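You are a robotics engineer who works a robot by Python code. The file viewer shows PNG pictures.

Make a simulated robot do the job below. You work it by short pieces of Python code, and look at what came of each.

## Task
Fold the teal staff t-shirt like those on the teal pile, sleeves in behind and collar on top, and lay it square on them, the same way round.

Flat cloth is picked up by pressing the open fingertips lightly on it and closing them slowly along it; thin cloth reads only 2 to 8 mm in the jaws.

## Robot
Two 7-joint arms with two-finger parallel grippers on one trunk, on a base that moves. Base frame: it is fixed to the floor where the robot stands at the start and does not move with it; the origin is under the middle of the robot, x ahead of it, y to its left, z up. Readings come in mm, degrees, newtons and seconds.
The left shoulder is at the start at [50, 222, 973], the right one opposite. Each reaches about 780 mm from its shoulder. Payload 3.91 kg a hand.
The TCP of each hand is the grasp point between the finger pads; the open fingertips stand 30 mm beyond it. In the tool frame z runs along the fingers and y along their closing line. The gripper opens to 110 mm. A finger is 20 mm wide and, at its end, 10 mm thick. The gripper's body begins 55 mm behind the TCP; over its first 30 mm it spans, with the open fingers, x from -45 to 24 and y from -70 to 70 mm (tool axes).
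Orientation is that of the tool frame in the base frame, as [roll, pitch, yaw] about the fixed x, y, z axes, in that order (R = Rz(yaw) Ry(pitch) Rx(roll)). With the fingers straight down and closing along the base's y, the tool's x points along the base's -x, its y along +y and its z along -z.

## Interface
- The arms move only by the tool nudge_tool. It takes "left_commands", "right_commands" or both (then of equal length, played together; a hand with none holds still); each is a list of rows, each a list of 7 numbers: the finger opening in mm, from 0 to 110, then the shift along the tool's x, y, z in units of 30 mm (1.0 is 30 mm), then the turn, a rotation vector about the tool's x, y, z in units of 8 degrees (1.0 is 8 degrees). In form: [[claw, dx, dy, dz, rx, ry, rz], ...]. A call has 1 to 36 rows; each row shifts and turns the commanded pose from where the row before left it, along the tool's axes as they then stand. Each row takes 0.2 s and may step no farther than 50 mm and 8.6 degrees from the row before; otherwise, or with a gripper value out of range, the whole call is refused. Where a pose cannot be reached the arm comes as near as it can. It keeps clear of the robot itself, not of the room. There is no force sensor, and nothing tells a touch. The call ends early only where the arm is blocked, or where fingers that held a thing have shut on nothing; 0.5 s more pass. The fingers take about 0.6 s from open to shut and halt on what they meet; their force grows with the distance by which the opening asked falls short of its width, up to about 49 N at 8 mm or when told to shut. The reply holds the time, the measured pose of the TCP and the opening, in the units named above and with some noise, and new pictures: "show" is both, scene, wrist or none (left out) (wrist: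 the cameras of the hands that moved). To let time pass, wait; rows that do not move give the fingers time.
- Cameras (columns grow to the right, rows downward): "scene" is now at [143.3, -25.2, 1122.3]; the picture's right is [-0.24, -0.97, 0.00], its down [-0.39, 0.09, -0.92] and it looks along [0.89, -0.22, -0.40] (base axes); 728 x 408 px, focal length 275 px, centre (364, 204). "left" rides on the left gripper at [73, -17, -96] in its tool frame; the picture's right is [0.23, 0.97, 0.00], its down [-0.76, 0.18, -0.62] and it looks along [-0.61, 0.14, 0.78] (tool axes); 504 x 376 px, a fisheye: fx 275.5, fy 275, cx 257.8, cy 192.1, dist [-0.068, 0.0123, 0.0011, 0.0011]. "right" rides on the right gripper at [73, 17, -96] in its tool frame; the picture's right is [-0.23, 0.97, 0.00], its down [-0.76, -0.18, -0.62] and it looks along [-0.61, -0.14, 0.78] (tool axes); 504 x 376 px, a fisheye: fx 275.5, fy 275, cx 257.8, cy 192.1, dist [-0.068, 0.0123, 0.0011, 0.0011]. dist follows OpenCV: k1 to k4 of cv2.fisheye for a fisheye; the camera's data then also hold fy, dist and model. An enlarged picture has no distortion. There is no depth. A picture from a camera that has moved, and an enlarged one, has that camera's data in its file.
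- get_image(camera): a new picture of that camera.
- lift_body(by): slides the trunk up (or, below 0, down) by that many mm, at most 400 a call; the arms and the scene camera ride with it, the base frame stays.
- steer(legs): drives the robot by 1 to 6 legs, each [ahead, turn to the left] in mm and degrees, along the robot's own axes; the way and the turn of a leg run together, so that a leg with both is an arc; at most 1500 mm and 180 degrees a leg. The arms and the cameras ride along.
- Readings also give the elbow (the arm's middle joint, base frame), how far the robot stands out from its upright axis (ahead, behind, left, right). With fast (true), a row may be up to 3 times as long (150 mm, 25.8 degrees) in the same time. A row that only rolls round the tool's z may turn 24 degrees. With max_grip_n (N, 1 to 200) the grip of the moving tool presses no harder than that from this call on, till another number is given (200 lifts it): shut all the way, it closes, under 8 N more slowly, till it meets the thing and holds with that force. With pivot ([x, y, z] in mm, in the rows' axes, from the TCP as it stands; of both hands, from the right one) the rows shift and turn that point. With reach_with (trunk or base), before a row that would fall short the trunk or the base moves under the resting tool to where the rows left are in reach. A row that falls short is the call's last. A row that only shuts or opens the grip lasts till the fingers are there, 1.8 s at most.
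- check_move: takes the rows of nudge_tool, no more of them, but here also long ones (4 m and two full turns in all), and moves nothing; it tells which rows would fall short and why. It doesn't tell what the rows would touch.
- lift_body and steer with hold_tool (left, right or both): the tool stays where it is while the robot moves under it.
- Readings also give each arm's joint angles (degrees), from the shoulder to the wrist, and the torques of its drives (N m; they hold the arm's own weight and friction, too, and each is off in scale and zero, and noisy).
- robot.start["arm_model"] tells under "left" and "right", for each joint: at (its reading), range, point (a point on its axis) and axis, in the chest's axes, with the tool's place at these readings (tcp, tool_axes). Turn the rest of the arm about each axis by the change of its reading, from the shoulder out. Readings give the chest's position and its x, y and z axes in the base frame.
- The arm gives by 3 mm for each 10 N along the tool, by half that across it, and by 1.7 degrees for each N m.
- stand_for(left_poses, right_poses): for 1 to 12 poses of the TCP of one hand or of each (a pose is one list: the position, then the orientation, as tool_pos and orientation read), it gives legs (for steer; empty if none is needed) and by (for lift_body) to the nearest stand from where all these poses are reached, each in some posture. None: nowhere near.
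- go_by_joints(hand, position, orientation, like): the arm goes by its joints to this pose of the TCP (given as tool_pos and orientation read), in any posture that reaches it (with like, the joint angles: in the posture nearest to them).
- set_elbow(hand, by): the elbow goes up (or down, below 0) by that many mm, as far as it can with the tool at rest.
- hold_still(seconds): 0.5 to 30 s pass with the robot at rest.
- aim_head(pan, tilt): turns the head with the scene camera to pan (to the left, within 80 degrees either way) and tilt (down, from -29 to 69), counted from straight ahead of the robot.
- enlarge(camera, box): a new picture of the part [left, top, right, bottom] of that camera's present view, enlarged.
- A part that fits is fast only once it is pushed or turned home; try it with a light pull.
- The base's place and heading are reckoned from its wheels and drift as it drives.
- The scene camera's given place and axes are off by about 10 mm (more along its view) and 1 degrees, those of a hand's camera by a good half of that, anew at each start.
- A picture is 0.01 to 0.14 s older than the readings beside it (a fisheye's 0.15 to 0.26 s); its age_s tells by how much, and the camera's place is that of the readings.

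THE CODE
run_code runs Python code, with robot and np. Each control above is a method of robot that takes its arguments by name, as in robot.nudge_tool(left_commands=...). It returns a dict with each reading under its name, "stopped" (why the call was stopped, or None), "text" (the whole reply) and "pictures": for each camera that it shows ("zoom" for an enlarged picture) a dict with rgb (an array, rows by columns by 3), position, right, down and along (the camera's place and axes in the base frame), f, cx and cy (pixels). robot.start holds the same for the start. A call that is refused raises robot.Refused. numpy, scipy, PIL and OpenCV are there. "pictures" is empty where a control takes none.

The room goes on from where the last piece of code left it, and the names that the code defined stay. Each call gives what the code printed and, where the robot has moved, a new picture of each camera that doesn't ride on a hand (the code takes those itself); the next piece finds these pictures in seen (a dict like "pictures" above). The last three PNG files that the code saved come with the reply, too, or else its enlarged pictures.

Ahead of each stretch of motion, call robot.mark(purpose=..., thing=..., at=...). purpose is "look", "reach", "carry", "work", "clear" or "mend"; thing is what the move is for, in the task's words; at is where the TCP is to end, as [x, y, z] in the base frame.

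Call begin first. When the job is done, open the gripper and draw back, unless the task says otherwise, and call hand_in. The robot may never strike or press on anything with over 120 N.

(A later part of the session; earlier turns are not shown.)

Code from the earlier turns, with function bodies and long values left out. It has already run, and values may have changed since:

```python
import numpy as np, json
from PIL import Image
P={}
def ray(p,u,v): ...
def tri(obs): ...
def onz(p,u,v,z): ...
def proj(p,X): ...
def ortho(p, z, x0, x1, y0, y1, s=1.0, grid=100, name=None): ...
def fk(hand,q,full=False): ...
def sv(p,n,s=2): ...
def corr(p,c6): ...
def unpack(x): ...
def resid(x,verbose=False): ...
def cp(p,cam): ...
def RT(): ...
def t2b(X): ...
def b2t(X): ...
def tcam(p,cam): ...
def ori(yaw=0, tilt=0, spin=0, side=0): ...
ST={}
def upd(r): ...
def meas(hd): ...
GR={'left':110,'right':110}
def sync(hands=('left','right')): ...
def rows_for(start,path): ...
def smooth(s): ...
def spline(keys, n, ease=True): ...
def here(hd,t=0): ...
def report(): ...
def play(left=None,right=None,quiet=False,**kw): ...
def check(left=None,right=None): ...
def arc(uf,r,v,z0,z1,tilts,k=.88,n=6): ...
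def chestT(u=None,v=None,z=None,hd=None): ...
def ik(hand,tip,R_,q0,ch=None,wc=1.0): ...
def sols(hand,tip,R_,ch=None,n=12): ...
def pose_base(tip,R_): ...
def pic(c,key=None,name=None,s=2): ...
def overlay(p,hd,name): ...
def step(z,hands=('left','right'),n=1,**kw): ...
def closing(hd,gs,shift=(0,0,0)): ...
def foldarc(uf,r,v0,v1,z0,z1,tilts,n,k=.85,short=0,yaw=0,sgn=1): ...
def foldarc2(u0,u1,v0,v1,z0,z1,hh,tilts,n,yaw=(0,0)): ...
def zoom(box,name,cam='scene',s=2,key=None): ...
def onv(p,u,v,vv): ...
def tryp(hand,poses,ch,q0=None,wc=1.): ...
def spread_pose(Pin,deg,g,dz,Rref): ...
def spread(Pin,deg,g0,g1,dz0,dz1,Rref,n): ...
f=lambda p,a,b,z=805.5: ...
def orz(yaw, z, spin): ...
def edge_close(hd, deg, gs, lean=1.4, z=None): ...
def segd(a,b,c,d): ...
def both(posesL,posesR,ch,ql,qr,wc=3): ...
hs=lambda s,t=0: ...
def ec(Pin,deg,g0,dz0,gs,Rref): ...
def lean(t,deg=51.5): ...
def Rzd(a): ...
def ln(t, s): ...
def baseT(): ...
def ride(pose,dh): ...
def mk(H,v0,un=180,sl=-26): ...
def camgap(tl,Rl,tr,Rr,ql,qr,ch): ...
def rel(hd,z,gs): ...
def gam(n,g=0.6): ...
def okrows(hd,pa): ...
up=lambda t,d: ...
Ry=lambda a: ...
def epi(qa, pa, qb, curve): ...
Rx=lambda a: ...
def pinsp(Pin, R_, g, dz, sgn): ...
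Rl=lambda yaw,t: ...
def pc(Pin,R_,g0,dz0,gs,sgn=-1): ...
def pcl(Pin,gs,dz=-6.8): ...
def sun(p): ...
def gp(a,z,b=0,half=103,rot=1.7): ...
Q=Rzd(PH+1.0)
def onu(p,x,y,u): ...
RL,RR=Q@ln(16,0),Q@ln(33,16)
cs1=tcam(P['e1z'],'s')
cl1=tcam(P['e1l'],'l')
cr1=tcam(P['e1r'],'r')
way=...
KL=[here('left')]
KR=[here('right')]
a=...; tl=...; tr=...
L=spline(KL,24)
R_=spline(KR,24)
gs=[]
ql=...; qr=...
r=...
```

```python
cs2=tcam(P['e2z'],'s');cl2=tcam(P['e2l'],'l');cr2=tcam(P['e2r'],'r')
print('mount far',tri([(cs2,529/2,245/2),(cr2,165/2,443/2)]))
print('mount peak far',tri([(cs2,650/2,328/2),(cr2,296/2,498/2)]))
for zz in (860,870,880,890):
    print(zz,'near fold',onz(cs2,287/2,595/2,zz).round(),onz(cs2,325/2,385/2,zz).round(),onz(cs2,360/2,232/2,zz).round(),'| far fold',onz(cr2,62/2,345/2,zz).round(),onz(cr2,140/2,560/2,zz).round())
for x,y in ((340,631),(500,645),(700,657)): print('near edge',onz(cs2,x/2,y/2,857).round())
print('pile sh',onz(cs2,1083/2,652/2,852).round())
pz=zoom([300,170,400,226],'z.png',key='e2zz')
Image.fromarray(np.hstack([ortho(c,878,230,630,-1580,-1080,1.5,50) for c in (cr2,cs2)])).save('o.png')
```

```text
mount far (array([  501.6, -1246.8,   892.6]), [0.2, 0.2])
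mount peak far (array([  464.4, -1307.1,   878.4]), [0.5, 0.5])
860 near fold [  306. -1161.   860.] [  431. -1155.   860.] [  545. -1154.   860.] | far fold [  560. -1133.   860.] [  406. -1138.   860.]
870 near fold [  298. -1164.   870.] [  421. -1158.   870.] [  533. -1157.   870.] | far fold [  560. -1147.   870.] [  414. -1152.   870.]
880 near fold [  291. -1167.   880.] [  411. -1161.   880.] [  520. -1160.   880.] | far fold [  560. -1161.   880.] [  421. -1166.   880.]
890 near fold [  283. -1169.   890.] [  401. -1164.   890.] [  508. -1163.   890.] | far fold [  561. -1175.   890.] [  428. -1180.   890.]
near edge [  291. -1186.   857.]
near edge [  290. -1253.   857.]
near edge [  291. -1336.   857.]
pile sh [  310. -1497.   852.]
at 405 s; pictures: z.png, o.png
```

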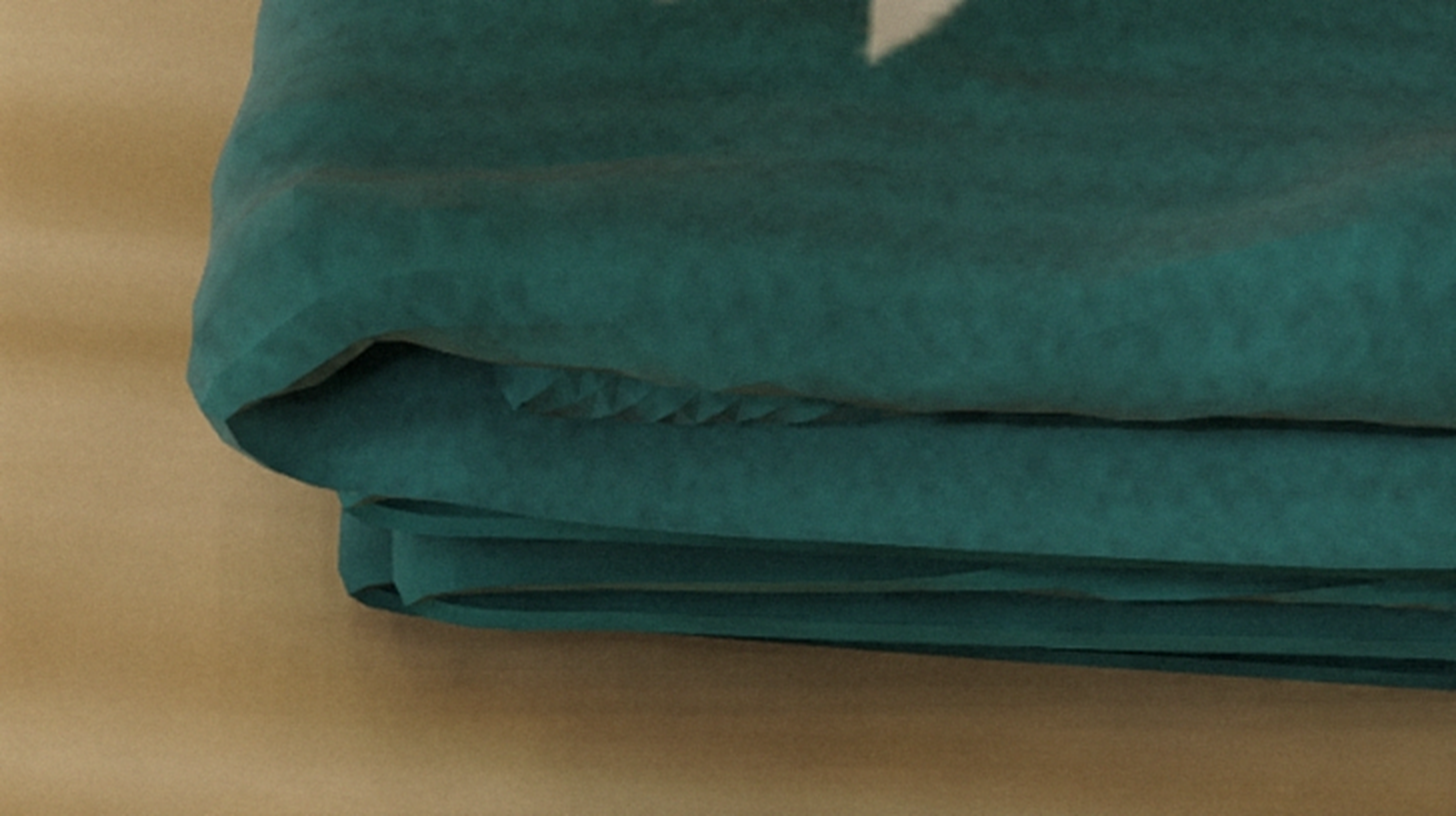

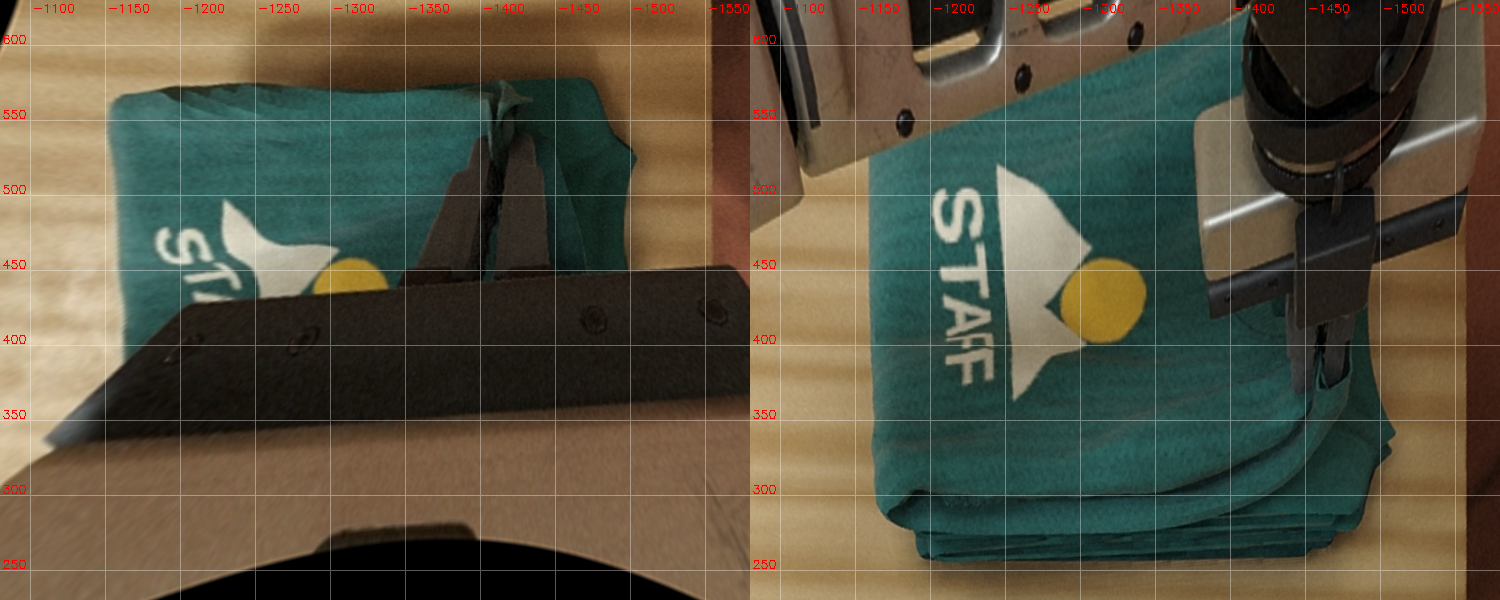

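```python
tl,tr=gp(117,866,b=2)
RL,RR=Q@ln(5,-19),Q@ln(21,0)
robot.mark(purpose='carry',thing='teal staff t-shirt',at=pose_base(tr,RR)[0])
r=upd(robot.lift_body(by=-42));sync();report()
L=spline([here('left'),(1,tl,RL,0)],6);R_=spline([here('right'),(1,tr,RR,0)],6)
print(camgap(tl,RL,tr,RR,np.array(ST['left_joint angles']),np.array(ST['right_joint angles']),chestT()))
r=check(L,R_)
if 'every row' in r['text']:
    r=play(L,R_)
pic('left','e3l','l.png');pic('right','e3r','r.png');pic('scene','e3')
z=zoom([270,90,530,250],'z.png',key='e3z')
```

```text
left tip [  333.8 -1439.1   883.6] err [0. 0. 0.] 0.0 grip 4.7 q [77.8, -13.8, -92.6, 50.6, -96.3, 65.3, 64.1] tq [13.36, -1.29, 4.96, 1.25, 0.09, -0.38, 0.0] elb [  156. -1137.  1133.]
right tip [  538.8 -1422.6   884.2] err [0. 0. 0.] 0.0 grip 5.8 q [80.9, 14.4, -95.2, 37.7, -99.9, 58.7, 27.9] tq [15.71, 0.19, 4.73, -0.54, -0.18, -0.3, -0.24] elb [  198. -1543.  1145.]
t 406.7 stopped None chest [ -161.3 -1292.3  1193.4] head [0.0, 55.1] heading 4.2
(array([ 74.27992453, -21.37725015, -90.71690804,  37.68033587,
       -97.08265656,  62.79391583,  57.92223247]), array([  77.62177871,   13.57764382,  -89.39903794,   29.76604003,
       -101.04371435,   58.42206294,   19.49963097]), [103, 161, 269, 102, 157, 247, 117, 107, 183], 0.2, 0.1)
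every row is in reach
left tip [  338.7 -1467.4   865.8] err [-0.8  0.8 -0.2] 0.3 grip 4.7 q [74.8, -21.5, -92.2, 37.7, -95.8, 62.5, 58.4] tq [12.86, -2.33, 4.04, 2.15, 0.21, -0.55, 0.05] elb [  141. -1174.  1122.]
right tip [  544.1 -1450.    865.5] err [-0.7  1.3 -0.5] 0.2 grip 5.8 q [78.6, 13.3, -93.4, 29.5, -97.2, 57.5, 19.6] tq [15.39, 2.32, 2.78, -0.67, -0.78, -0.36, -0.16] elb [  197. -1537.  1134.]
t 408.7 stopped None chest [ -161.5 -1291.9  1193.5] head [0.1, 55.1] heading 4.2
at 410 s; pictures: scene, l.png, r.png, z.png
```

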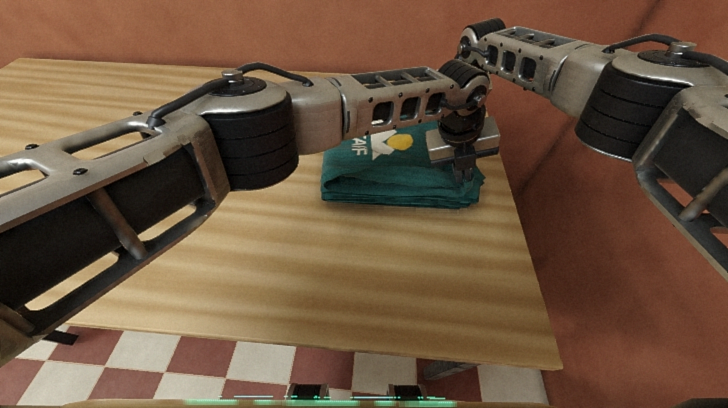

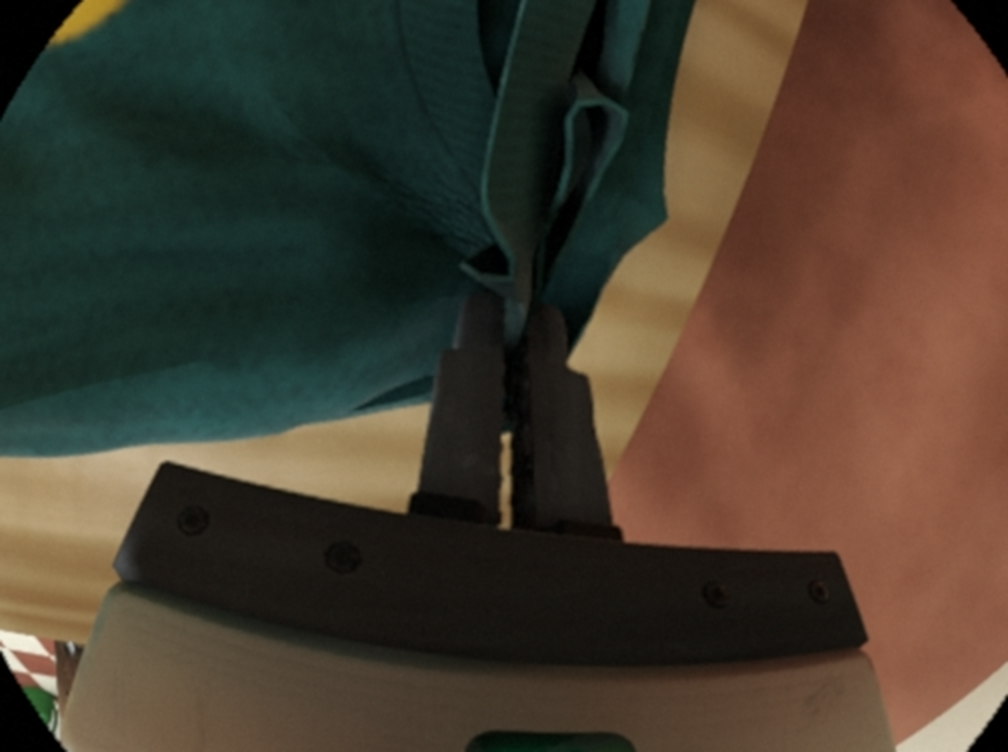

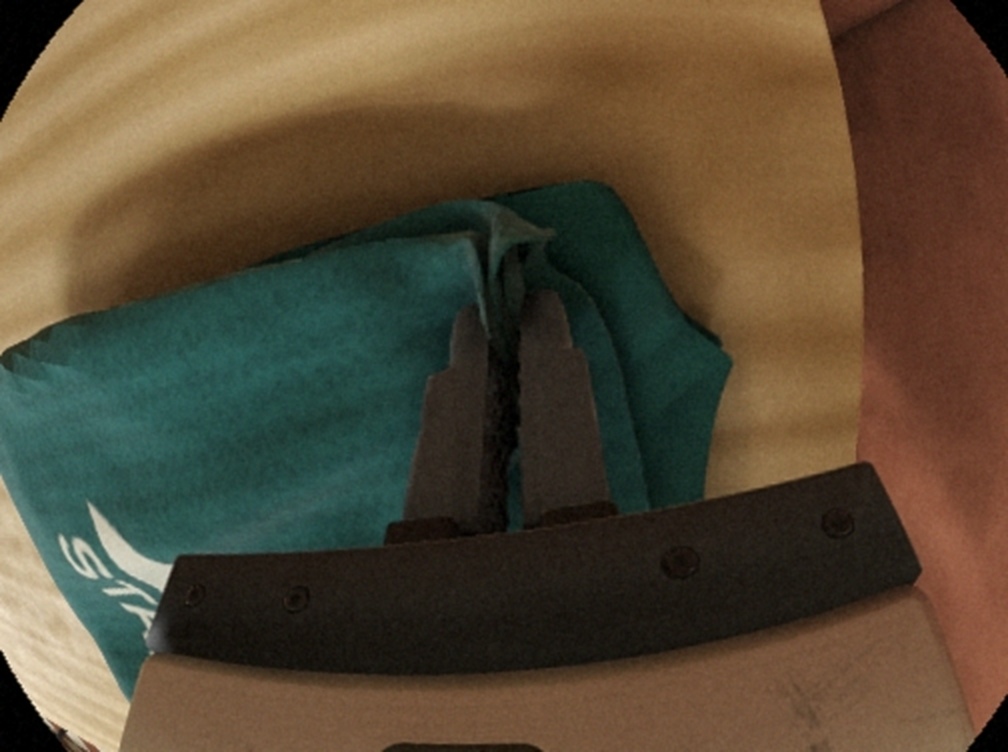

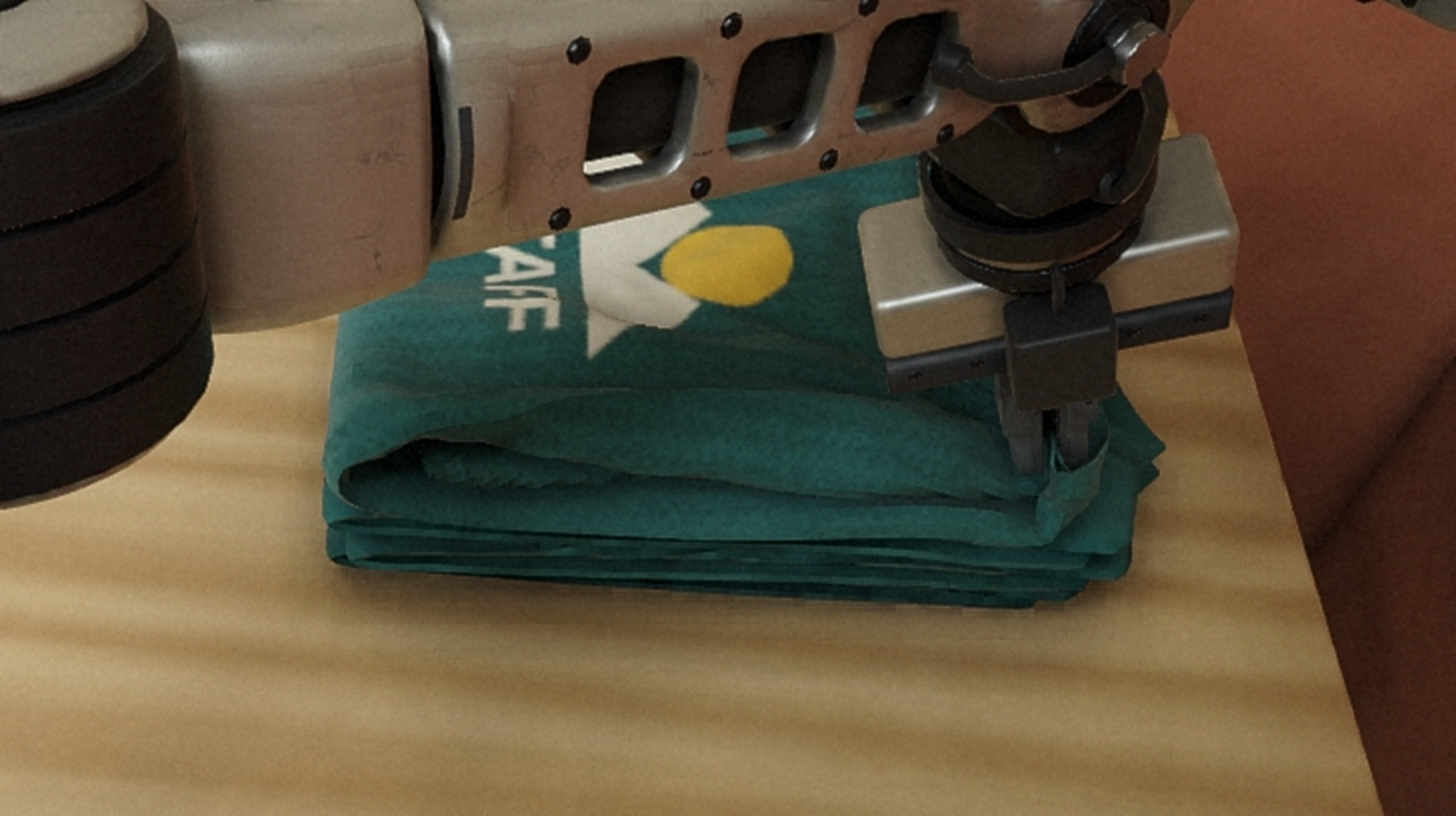

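```python
report()
cs3=tcam(P['e3z'],'s');cl3=tcam(P['e3l'],'l');cr3=tcam(P['e3r'],'r')
for zz in (870,880,890):
    print(zz,'near fold',onz(cs3,323/2,462/2,zz).round(),onz(cs3,338/2,320/2,zz).round(),'| far fold',onz(cr3,2/2,360/2,zz).round(),onz(cr3,120/2,680/2,zz).round())
for x,y in ((360,512),(600,533),(800,541),(1040,545)): print('near edge',onz(cs3,x/2,y/2,857).round())
print('pile fold',onz(cs3,326/2,520/2,850).round(),'pile sh',onz(cs3,1120/2,552/2,852).round())
a=sun(P['e3z'])[0];print('sun',onz(cs3,*a,876).round())
Image.fromarray(np.hstack([ortho(c,866,230,630,-1580,-1080,1.5,50) for c in (cr3,cl3)])).save('o.png')
```

```text
left tip [  338.7 -1467.4   865.8] err [-0.8  0.8 -0.2] 0.3 grip 4.7 q [74.8, -21.5, -92.2, 37.7, -95.8, 62.5, 58.4] tq [12.86, -2.33, 4.04, 2.15, 0.21, -0.55, 0.05] elb [  141. -1174.  1122.]
right tip [  544.1 -1450.    865.5] err [-0.7  1.3 -0.5] 0.2 grip 5.8 q [78.6, 13.3, -93.4, 29.5, -97.2, 57.5, 19.6] tq [15.39, 2.32, 2.78, -0.67, -0.78, -0.36, -0.16] elb [  197. -1537.  1134.]
t 408.7 stopped None chest [ -161.5 -1291.9  1193.5] head [0.1, 55.1] heading 4.2
870 near fold [  308. -1182.   870.] [  388. -1175.   870.] | far fold [  570. -1194.   870.] [  349. -1152.   870.]
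880 near fold [  300. -1185.   880.] [  377. -1178.   880.] | far fold [  570. -1213.   880.] [  364. -1174.   880.]
890 near fold [  291. -1187.   890.] [  367. -1180.   890.] | far fold [  571. -1231.   890.] [  380. -1196.   890.]
near edge [  295. -1198.   857.]
near edge [  292. -1293.   857.]
near edge [  295. -1371.   857.]
near edge [  301. -1464.   857.]
pile fold [  295. -1183.   850.] pile sh [  304. -1497.   852.]
sun [  426. -1347.   876.]
at 410 s; pictures: o.png
```

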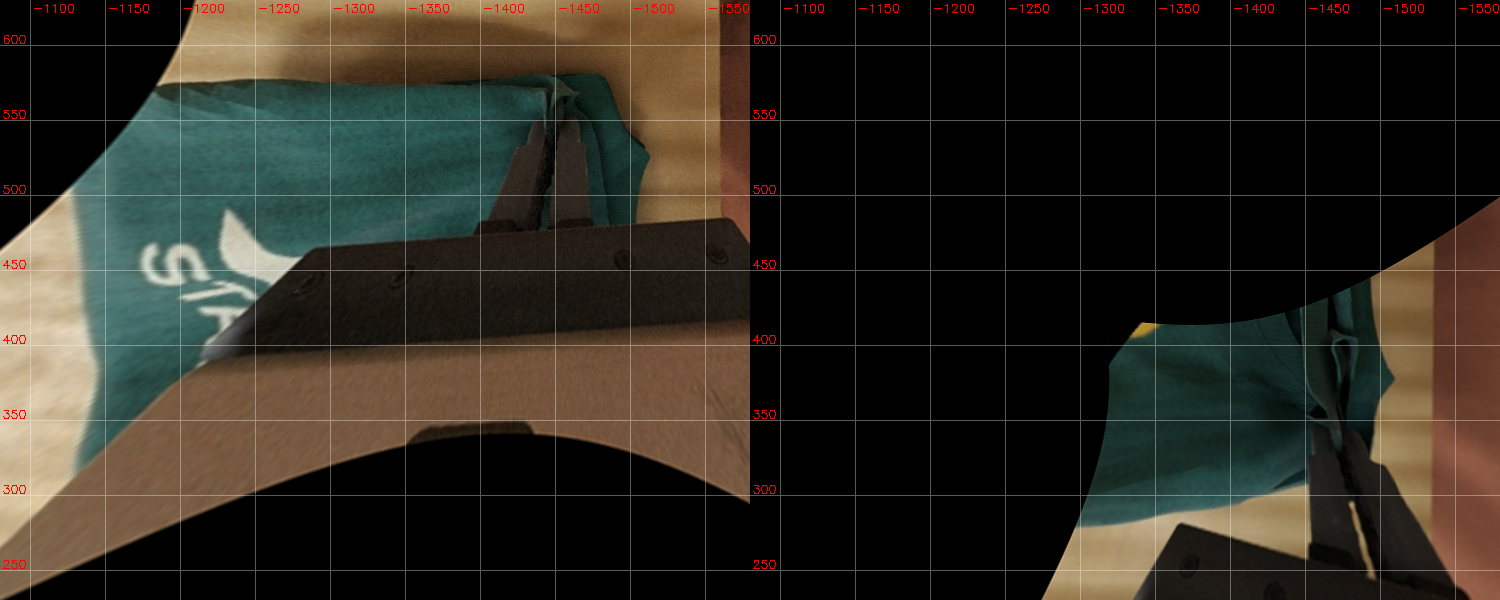

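```python
way=[(0.25,121,868,14,(5,-20),(21,0)),(0.5,130,874,36,(5,-22),(21,-1)),(0.75,143,902,44,(5,-24),(21,-3)),(1,146,945,50,(6,-24),(22,-3))]
KL=[here('left')];KR=[here('right')]
for t,a,z,g,ll,lr in way:
    tl,tr=gp(a,z,2)
    KL.append((t,tl,Q@ln(*ll),g));KR.append((t,tr,Q@ln(*lr),g))
L=spline(KL,12,ease=False);R_=spline(KR,12,ease=False)
L=[(p,Rm,max(g,12.)) for p,Rm,g in L];R_=[(p,Rm,max(g,12.)) for p,Rm,g in R_]
ql=np.array(ST['left_joint angles']);qr=np.array(ST['right_joint angles']);gs=[]
for l_,r_ in list(zip(L,R_))[1::2]:
    ql,qr,g,el,er=camgap(l_[0],l_[1],r_[0],r_[1],ql,qr,chestT());gs.append((min(g),el,er))
print(gs,[round(x[2]) for x in L])
r=check(L,R_)
if 'every row' in r['text'] and min(g[0] for g in gs)>=86:
    robot.mark(purpose='clear',thing='teal staff t-shirt',at=pose_base(*R_[-1][:2])[0])
    r=play(L,R_)
    pic('left','e4l','l.png');pic('right','e4r','r.png');pic('scene','e4')
    z=zoom([290,110,510,234],'z.png',key='e4z')
```

```text
[(104, 0.2, 0.0), (106, 0.2, 0.0), (108, 0.2, 0.0), (109, 0.2, 0.0), (109, 0.2, 0.0), (108, 0.1, 0.0)] [12, 12, 14, 21, 29, 36, 39, 41, 44, 46, 48, 50]
every row is in reach
left tip [  341.1 -1497.1   944.3] err [ 0.1  0.1 -0.7] 0.3 grip 49.7 q [81.9, -21.7, -87.1, 41.2, -92.9, 64.7, 61.0] tq [13.04, -1.71, 4.26, 1.19, -0.01, -0.42, -0.07] elb [  148. -1175.  1157.]
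right tip [  545.8 -1480.2   943.8] err [-0.5  0.1 -1.2] 0.2 grip 51.1 q [86.9, 21.7, -94.5, 42.6, -99.3, 64.7, 24.3] tq [16.57, 1.28, 4.99, -0.01, -0.32, -0.27, -0.07] elb [  195. -1580.  1176.]
t 417.3 stopped None chest [ -161.2 -1292.3  1193.5] head [0.0, 55.1] heading 4.2
at 417 s; pictures: scene, l.png, r.png, z.png
```

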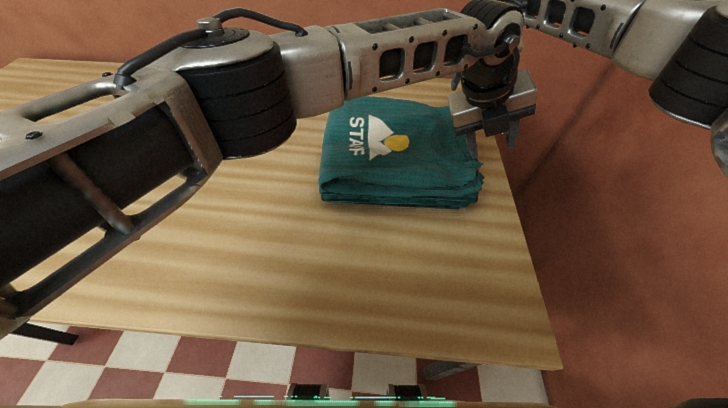

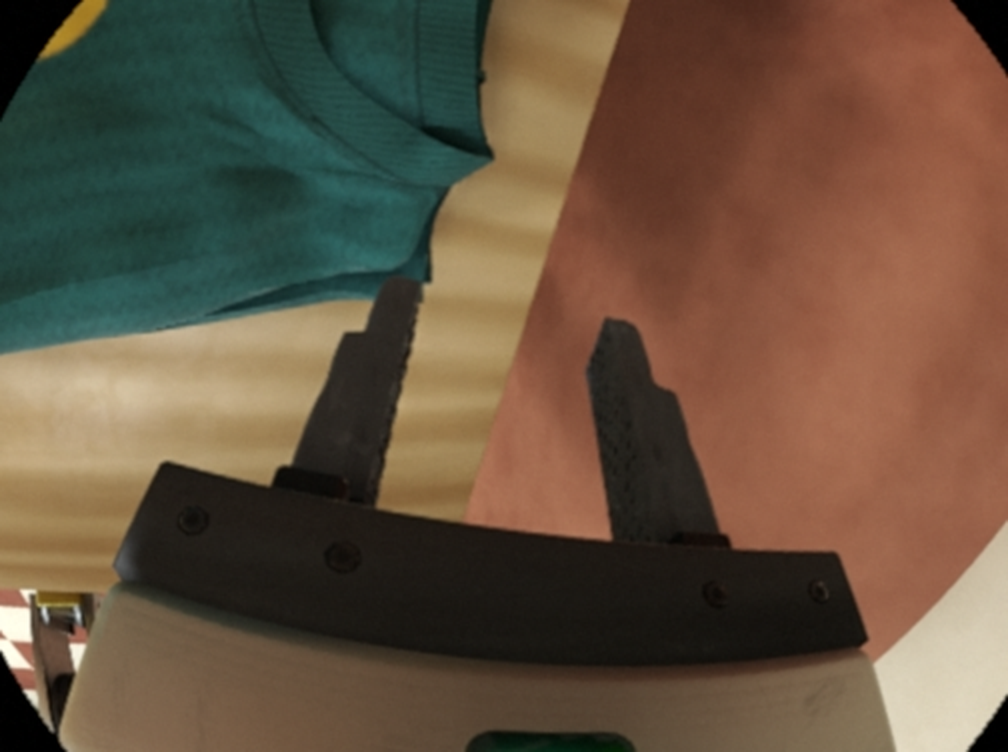

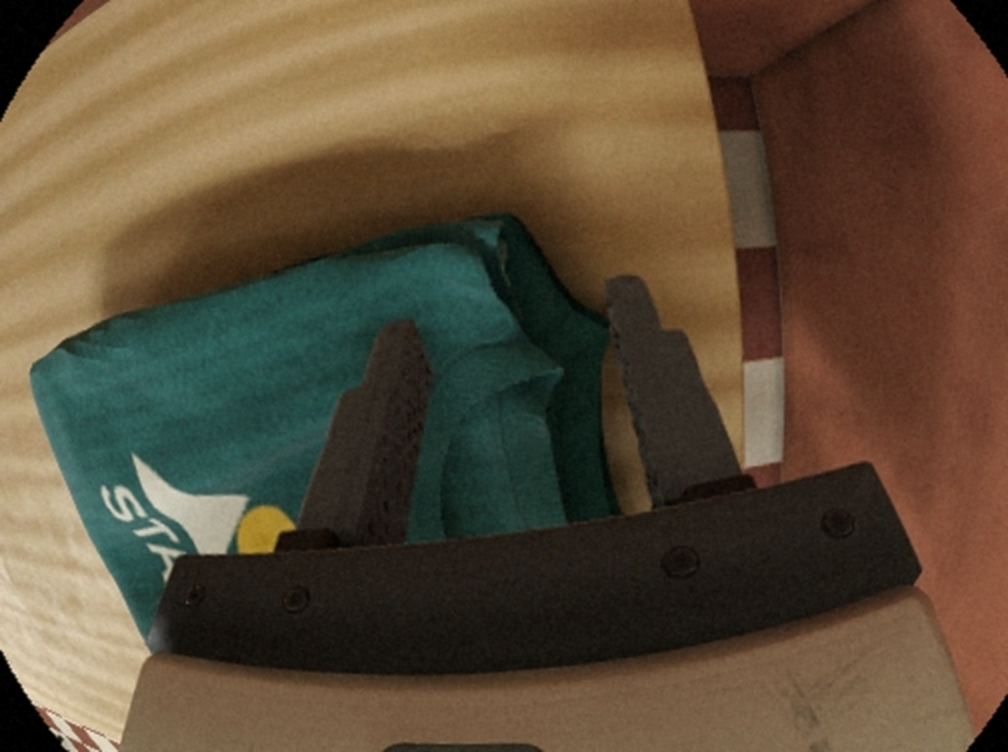

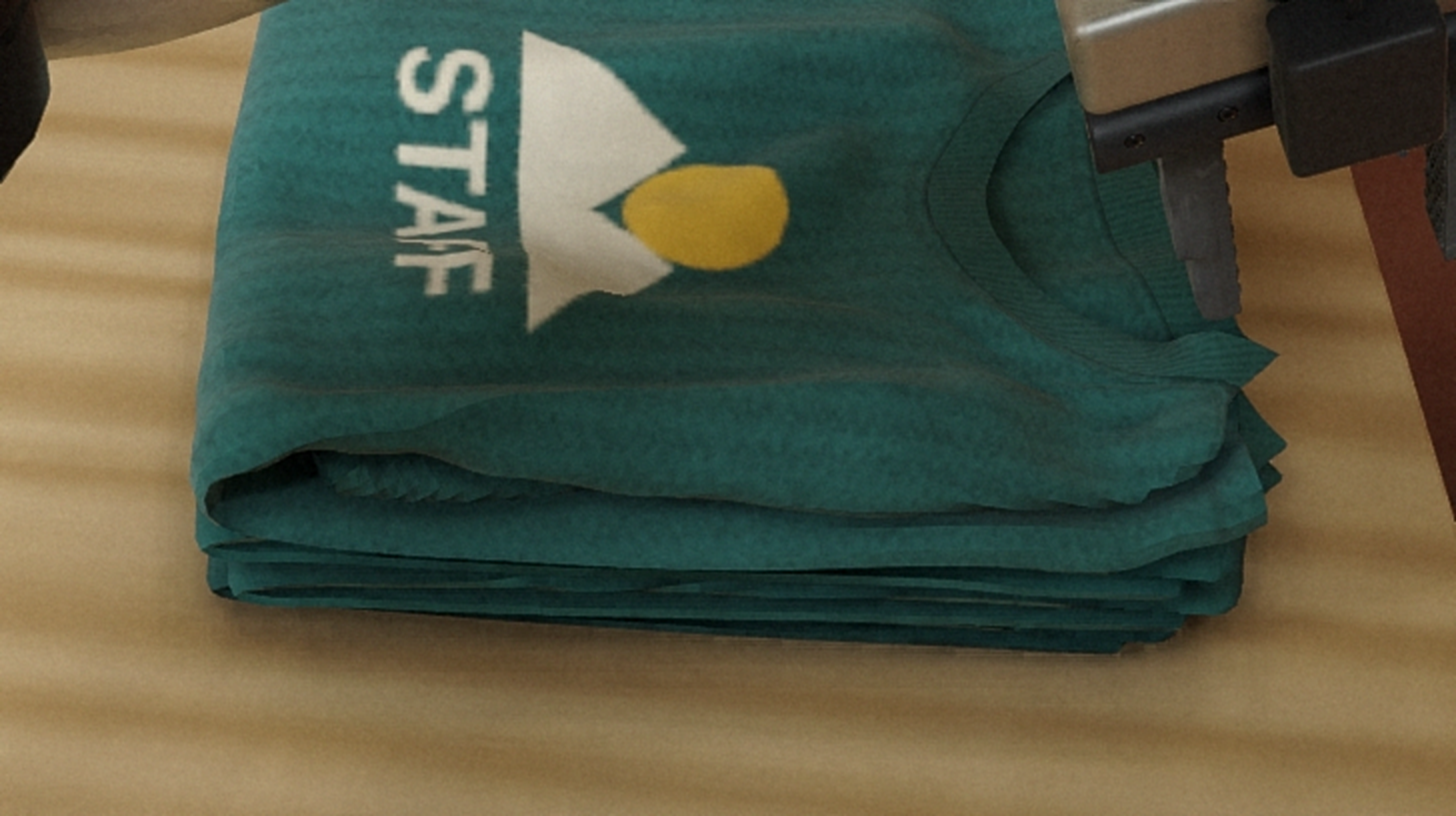

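```python
cs4=tcam(P['e4z'],'s');cl4=tcam(P['e4l'],'l');cr4=tcam(P['e4r'],'r')
z=zoom([190,85,330,215],'zr.png',cam='right',key='e4rz')
z=zoom([300,80,500,215],'z.png',key='e4z2')
print('mount far',tri([(cs4,524/2,30/2),(cr4,133/2,453/2)]))
print('peak far',tri([(cs4,685/2,149/2),(cr4,249/2,497/2)]))
print('collar near',tri([(cs4,1279/2,354/2),(cl4,495/2,157/2)]))
Image.fromarray(np.hstack([ortho(c,875,230,630,-1580,-1100,1.5,50) for c in (cr4,tcam(P['e4z2'],'s'))])).save('o.png')
```

```text
mount far (array([  502.2, -1265.6,   890.7]), [0.1, 0.1])
peak far (array([  465.1, -1325.2,   872.3]), [0.1, 0.1])
collar near (array([  376. , -1513.5,   877.9]), [0.2, 0.2])
at 417 s; pictures: zr.png, z.png, o.png
```

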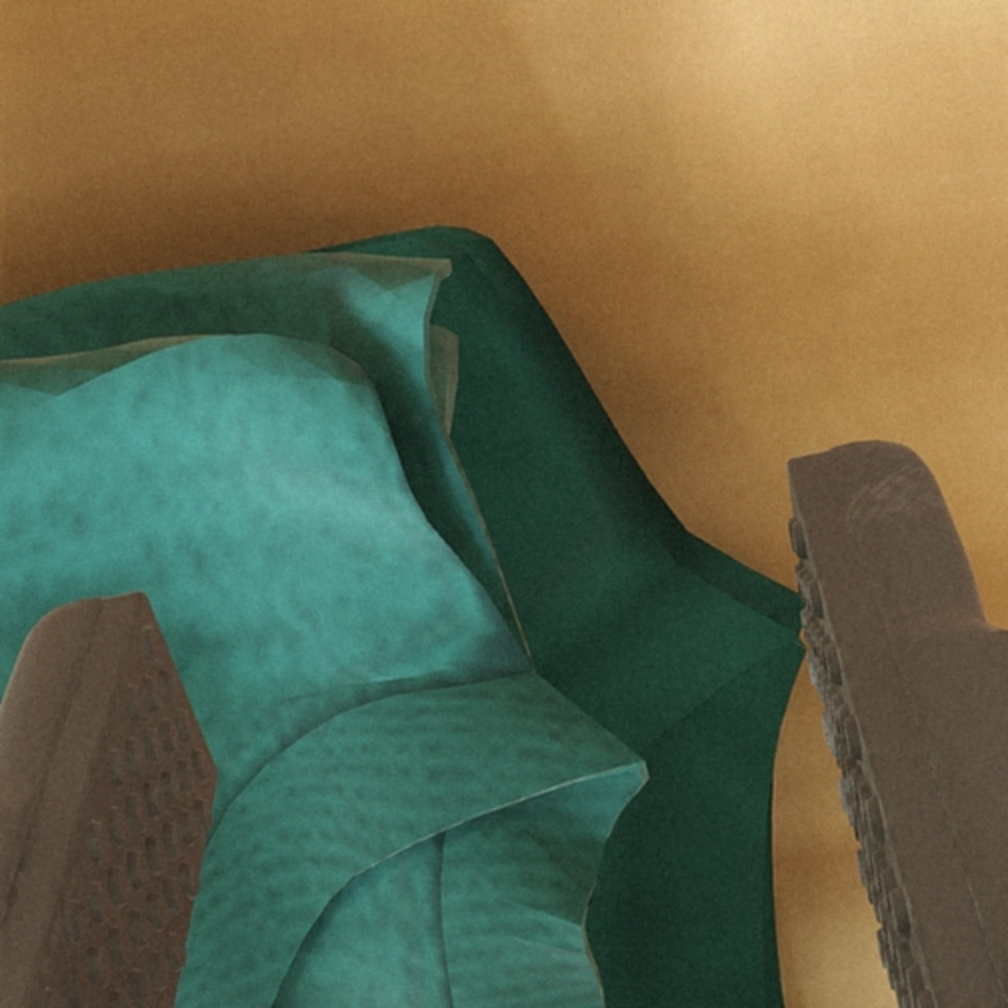

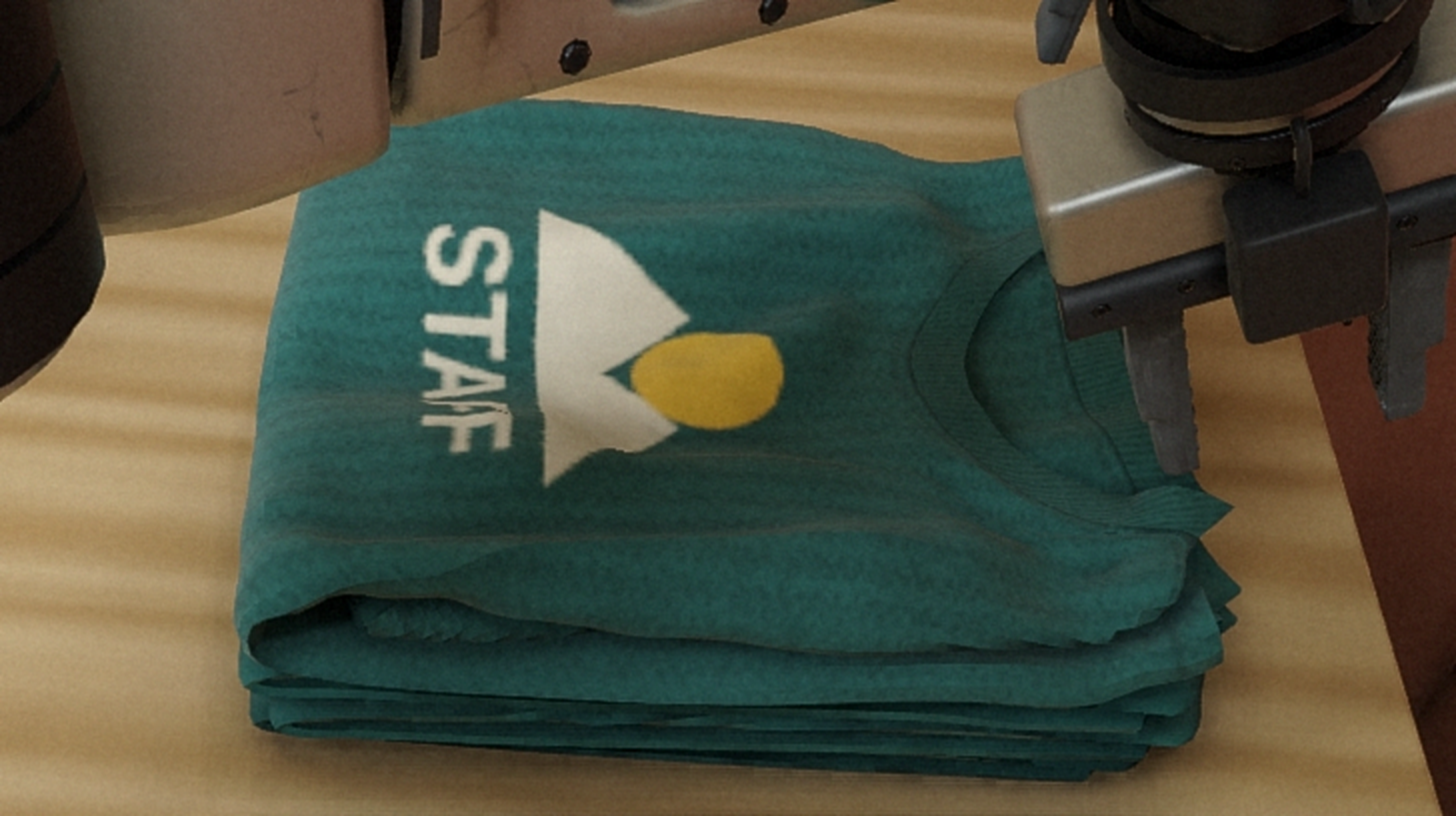

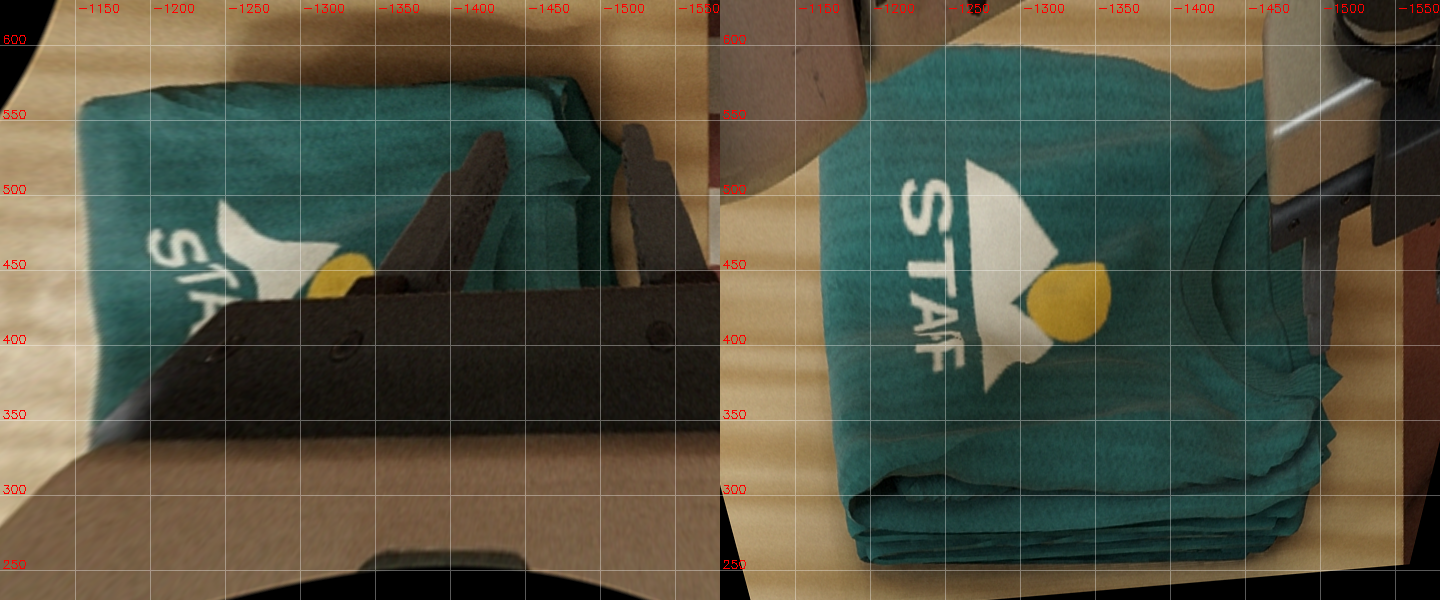

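```python
RL=Q@ln(30,-25)
L=spline([here('left'),(0.35,np.array([300,-1390,1000.]),Q@ln(12,-24),70),(1,np.array([230,-1060,1020.]),RL,80)],14)
print(okrows('left',L))
r=check(L,None)
if 'every row' in r['text'] and okrows('left',L)[0]<50:
    robot.mark(purpose='clear',thing='teal staff t-shirt',at=pose_base(*L[-1][:2])[0])
    r=play(L,None)
    pic('left','e5l','l.png');pic('scene','e5')
    z=zoom([300,80,520,215],'z.png',key='e5z')
    z=zoom([400,85,510,150],'z2.png',key='e5z2')
```

```text
(np.float64(44.3), np.float64(2.3))
every row is in reach
left tip [  229.6 -1060.7  1020.7] err [-0.4 -0.7  0.7] 0.4 grip 80.6 q [85.8, 78.9, -84.5, 134.4, -100.9, 56.8, 58.7] tq [7.48, 0.06, 5.58, 0.18, -0.33, -0.47, 0.01] elb [ -74. -774. 1190.]
right tip [  545.9 -1480.4   943.5] err [-0.4 -0.2 -1.5] 0.1 grip 51.1 q [86.8, 21.7, -94.5, 42.6, -99.3, 64.7, 24.3] tq [16.55, 0.6, 5.15, -0.62, -0.26, -0.28, -0.1] elb [  195. -1580.  1176.]
t 420.6 stopped None chest [ -161.1 -1292.4  1193.7] head [0.0, 55.1] heading 4.2
at 421 s; pictures: scene, l.png, z.png, z2.png
```

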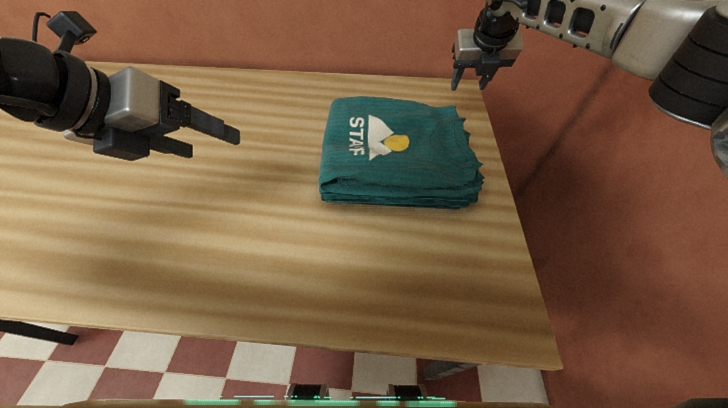

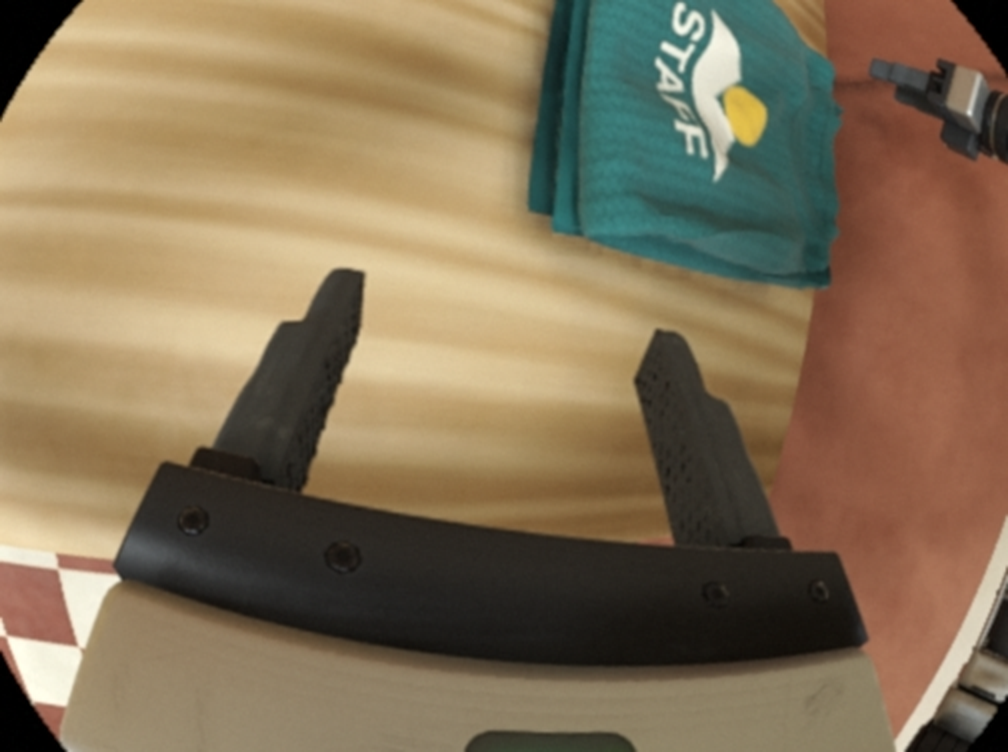

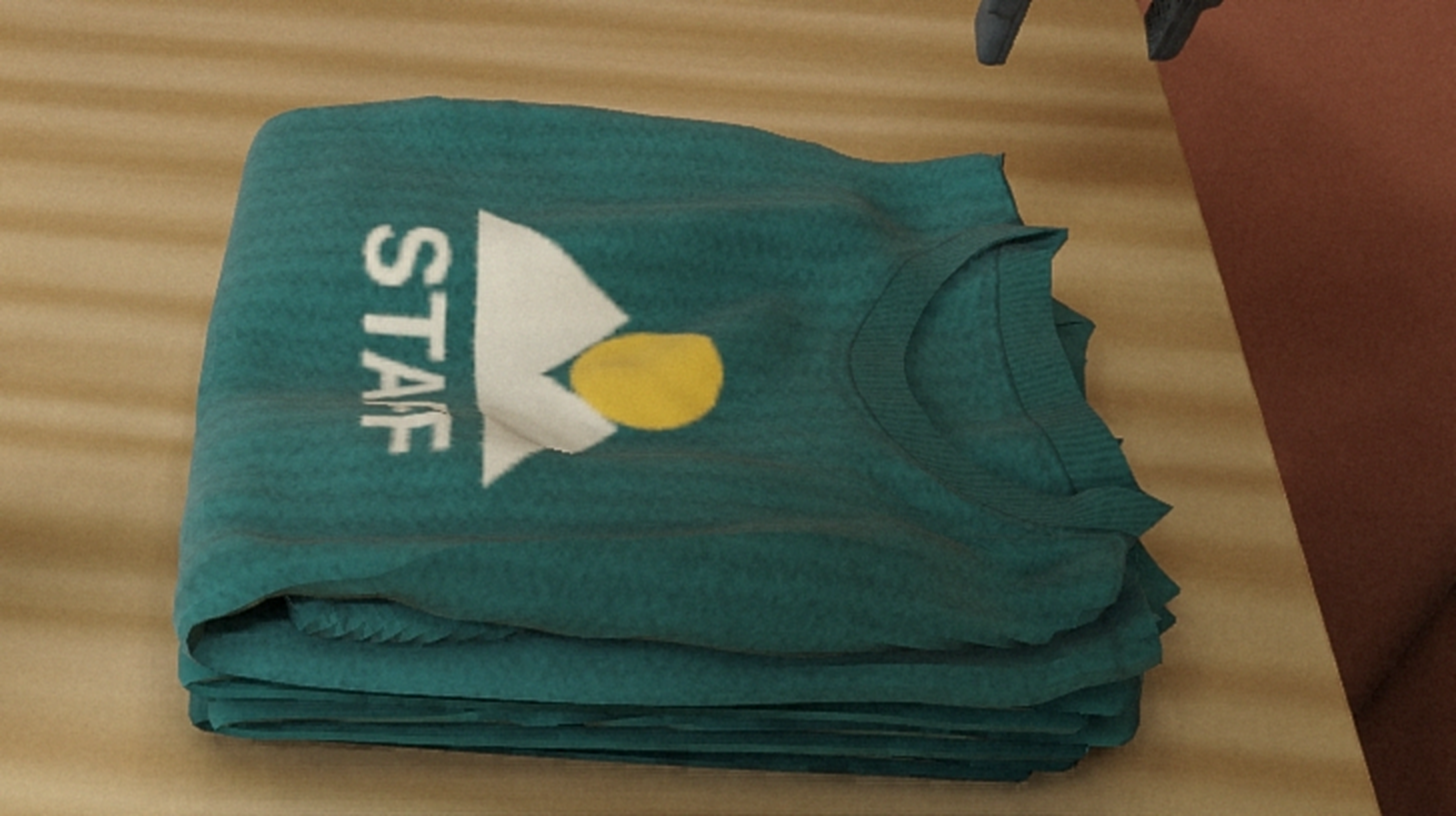

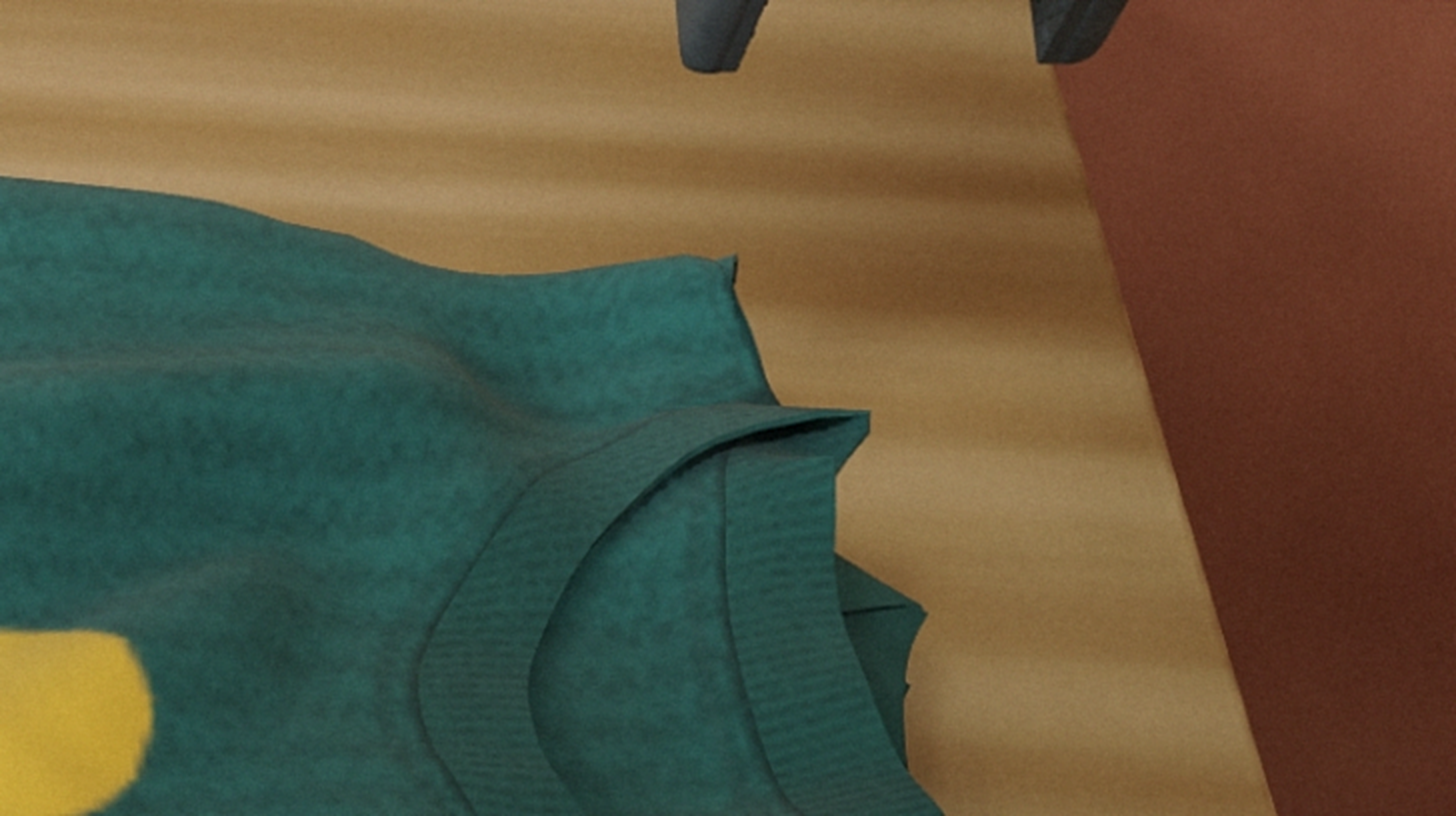

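```python
cs5=tcam(P['e5z'],'s');cs5b=tcam(P['e5z2'],'s');cl5=tcam(P['e5l'],'l');crz=tcam(P['e4rz'],'r')
print('collar far',tri([(cs5b,869/2,412/2),(crz,645/2,765/2)]))
print('hem far corner',tri([(cs5b,736/2,256/2),(crz,449/2,262/2)]))
print('shoulder far',tri([(cs5b,700/2,262/2),(crz,340/2,352/2)]))
print('mount far',tri([(cs5,480/2,209/2),(cl5,712/2,8/2),(cr4,133/2,453/2)]))
print('mount near',tri([(cs5,484/2,488/2),(cl5,714/2,182/2)]))
print('sun',tri([(cs5,647/2,381/2),(cl5,745/2,116/2)]))
# far silhouette: scene silhouette against the right camera's far edge (u about 565)
for x,y in ((275,118),(435,97),(520,101),(750,127),(900,162)):
    print('far ridge',[onu(cs5,x/2,y/2,u).round() for u in (550,565)])
for x,y in ((190,640),(290,597),(400,597),(600,640),(850,653)):
    print('near top edge',[onu(cs5,x/2,y/2,u).round() for u in (300,312)])
z=zoom([250,0,440,160],'zl.png',cam='left',key='e5lz')
```

```text
collar far (array([  514.9, -1493.7,   887.2]), [0.1, 0.1])
hem far corner (array([  575. , -1478.5,   878.5]), [0.2, 0.2])
shoulder far (array([  566.3, -1467.1,   883.3]), [2.0, 2.0])
mount far (array([  502.4, -1265.1,   890.1]), [0.6, 0.6, 0.4])
mount near (array([  347.2, -1277.5,   894.2]), [0.9, 0.9])
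sun (array([  430.1, -1333. ,   872.1]), [0.3, 0.3])
far ridge [array([  550., -1179.,   894.]), array([  565., -1176.,   884.])]
far ridge [array([  550., -1244.,   907.]), array([  565., -1243.,   897.])]
far ridge [array([  550., -1278.,   907.]), array([  565., -1277.,   897.])]
far ridge [array([  550., -1370.,   901.]), array([  565., -1371.,   891.])]
far ridge [array([  550., -1431.,   889.]), array([  565., -1435.,   879.])]
near top edge [array([  300., -1184.,   864.]), array([  312., -1180.,   849.])]
near top edge [array([  300., -1219.,   889.]), array([  312., -1216.,   875.])]
near top edge [array([  300., -1254.,   892.]), array([  312., -1253.,   878.])]
near top edge [array([  300., -1319.,   878.]), array([  312., -1320.,   863.])]
near top edge [array([  300., -1399.,   879.]), array([  312., -1402.,   865.])]
at 421 s; pictures: zl.png
```

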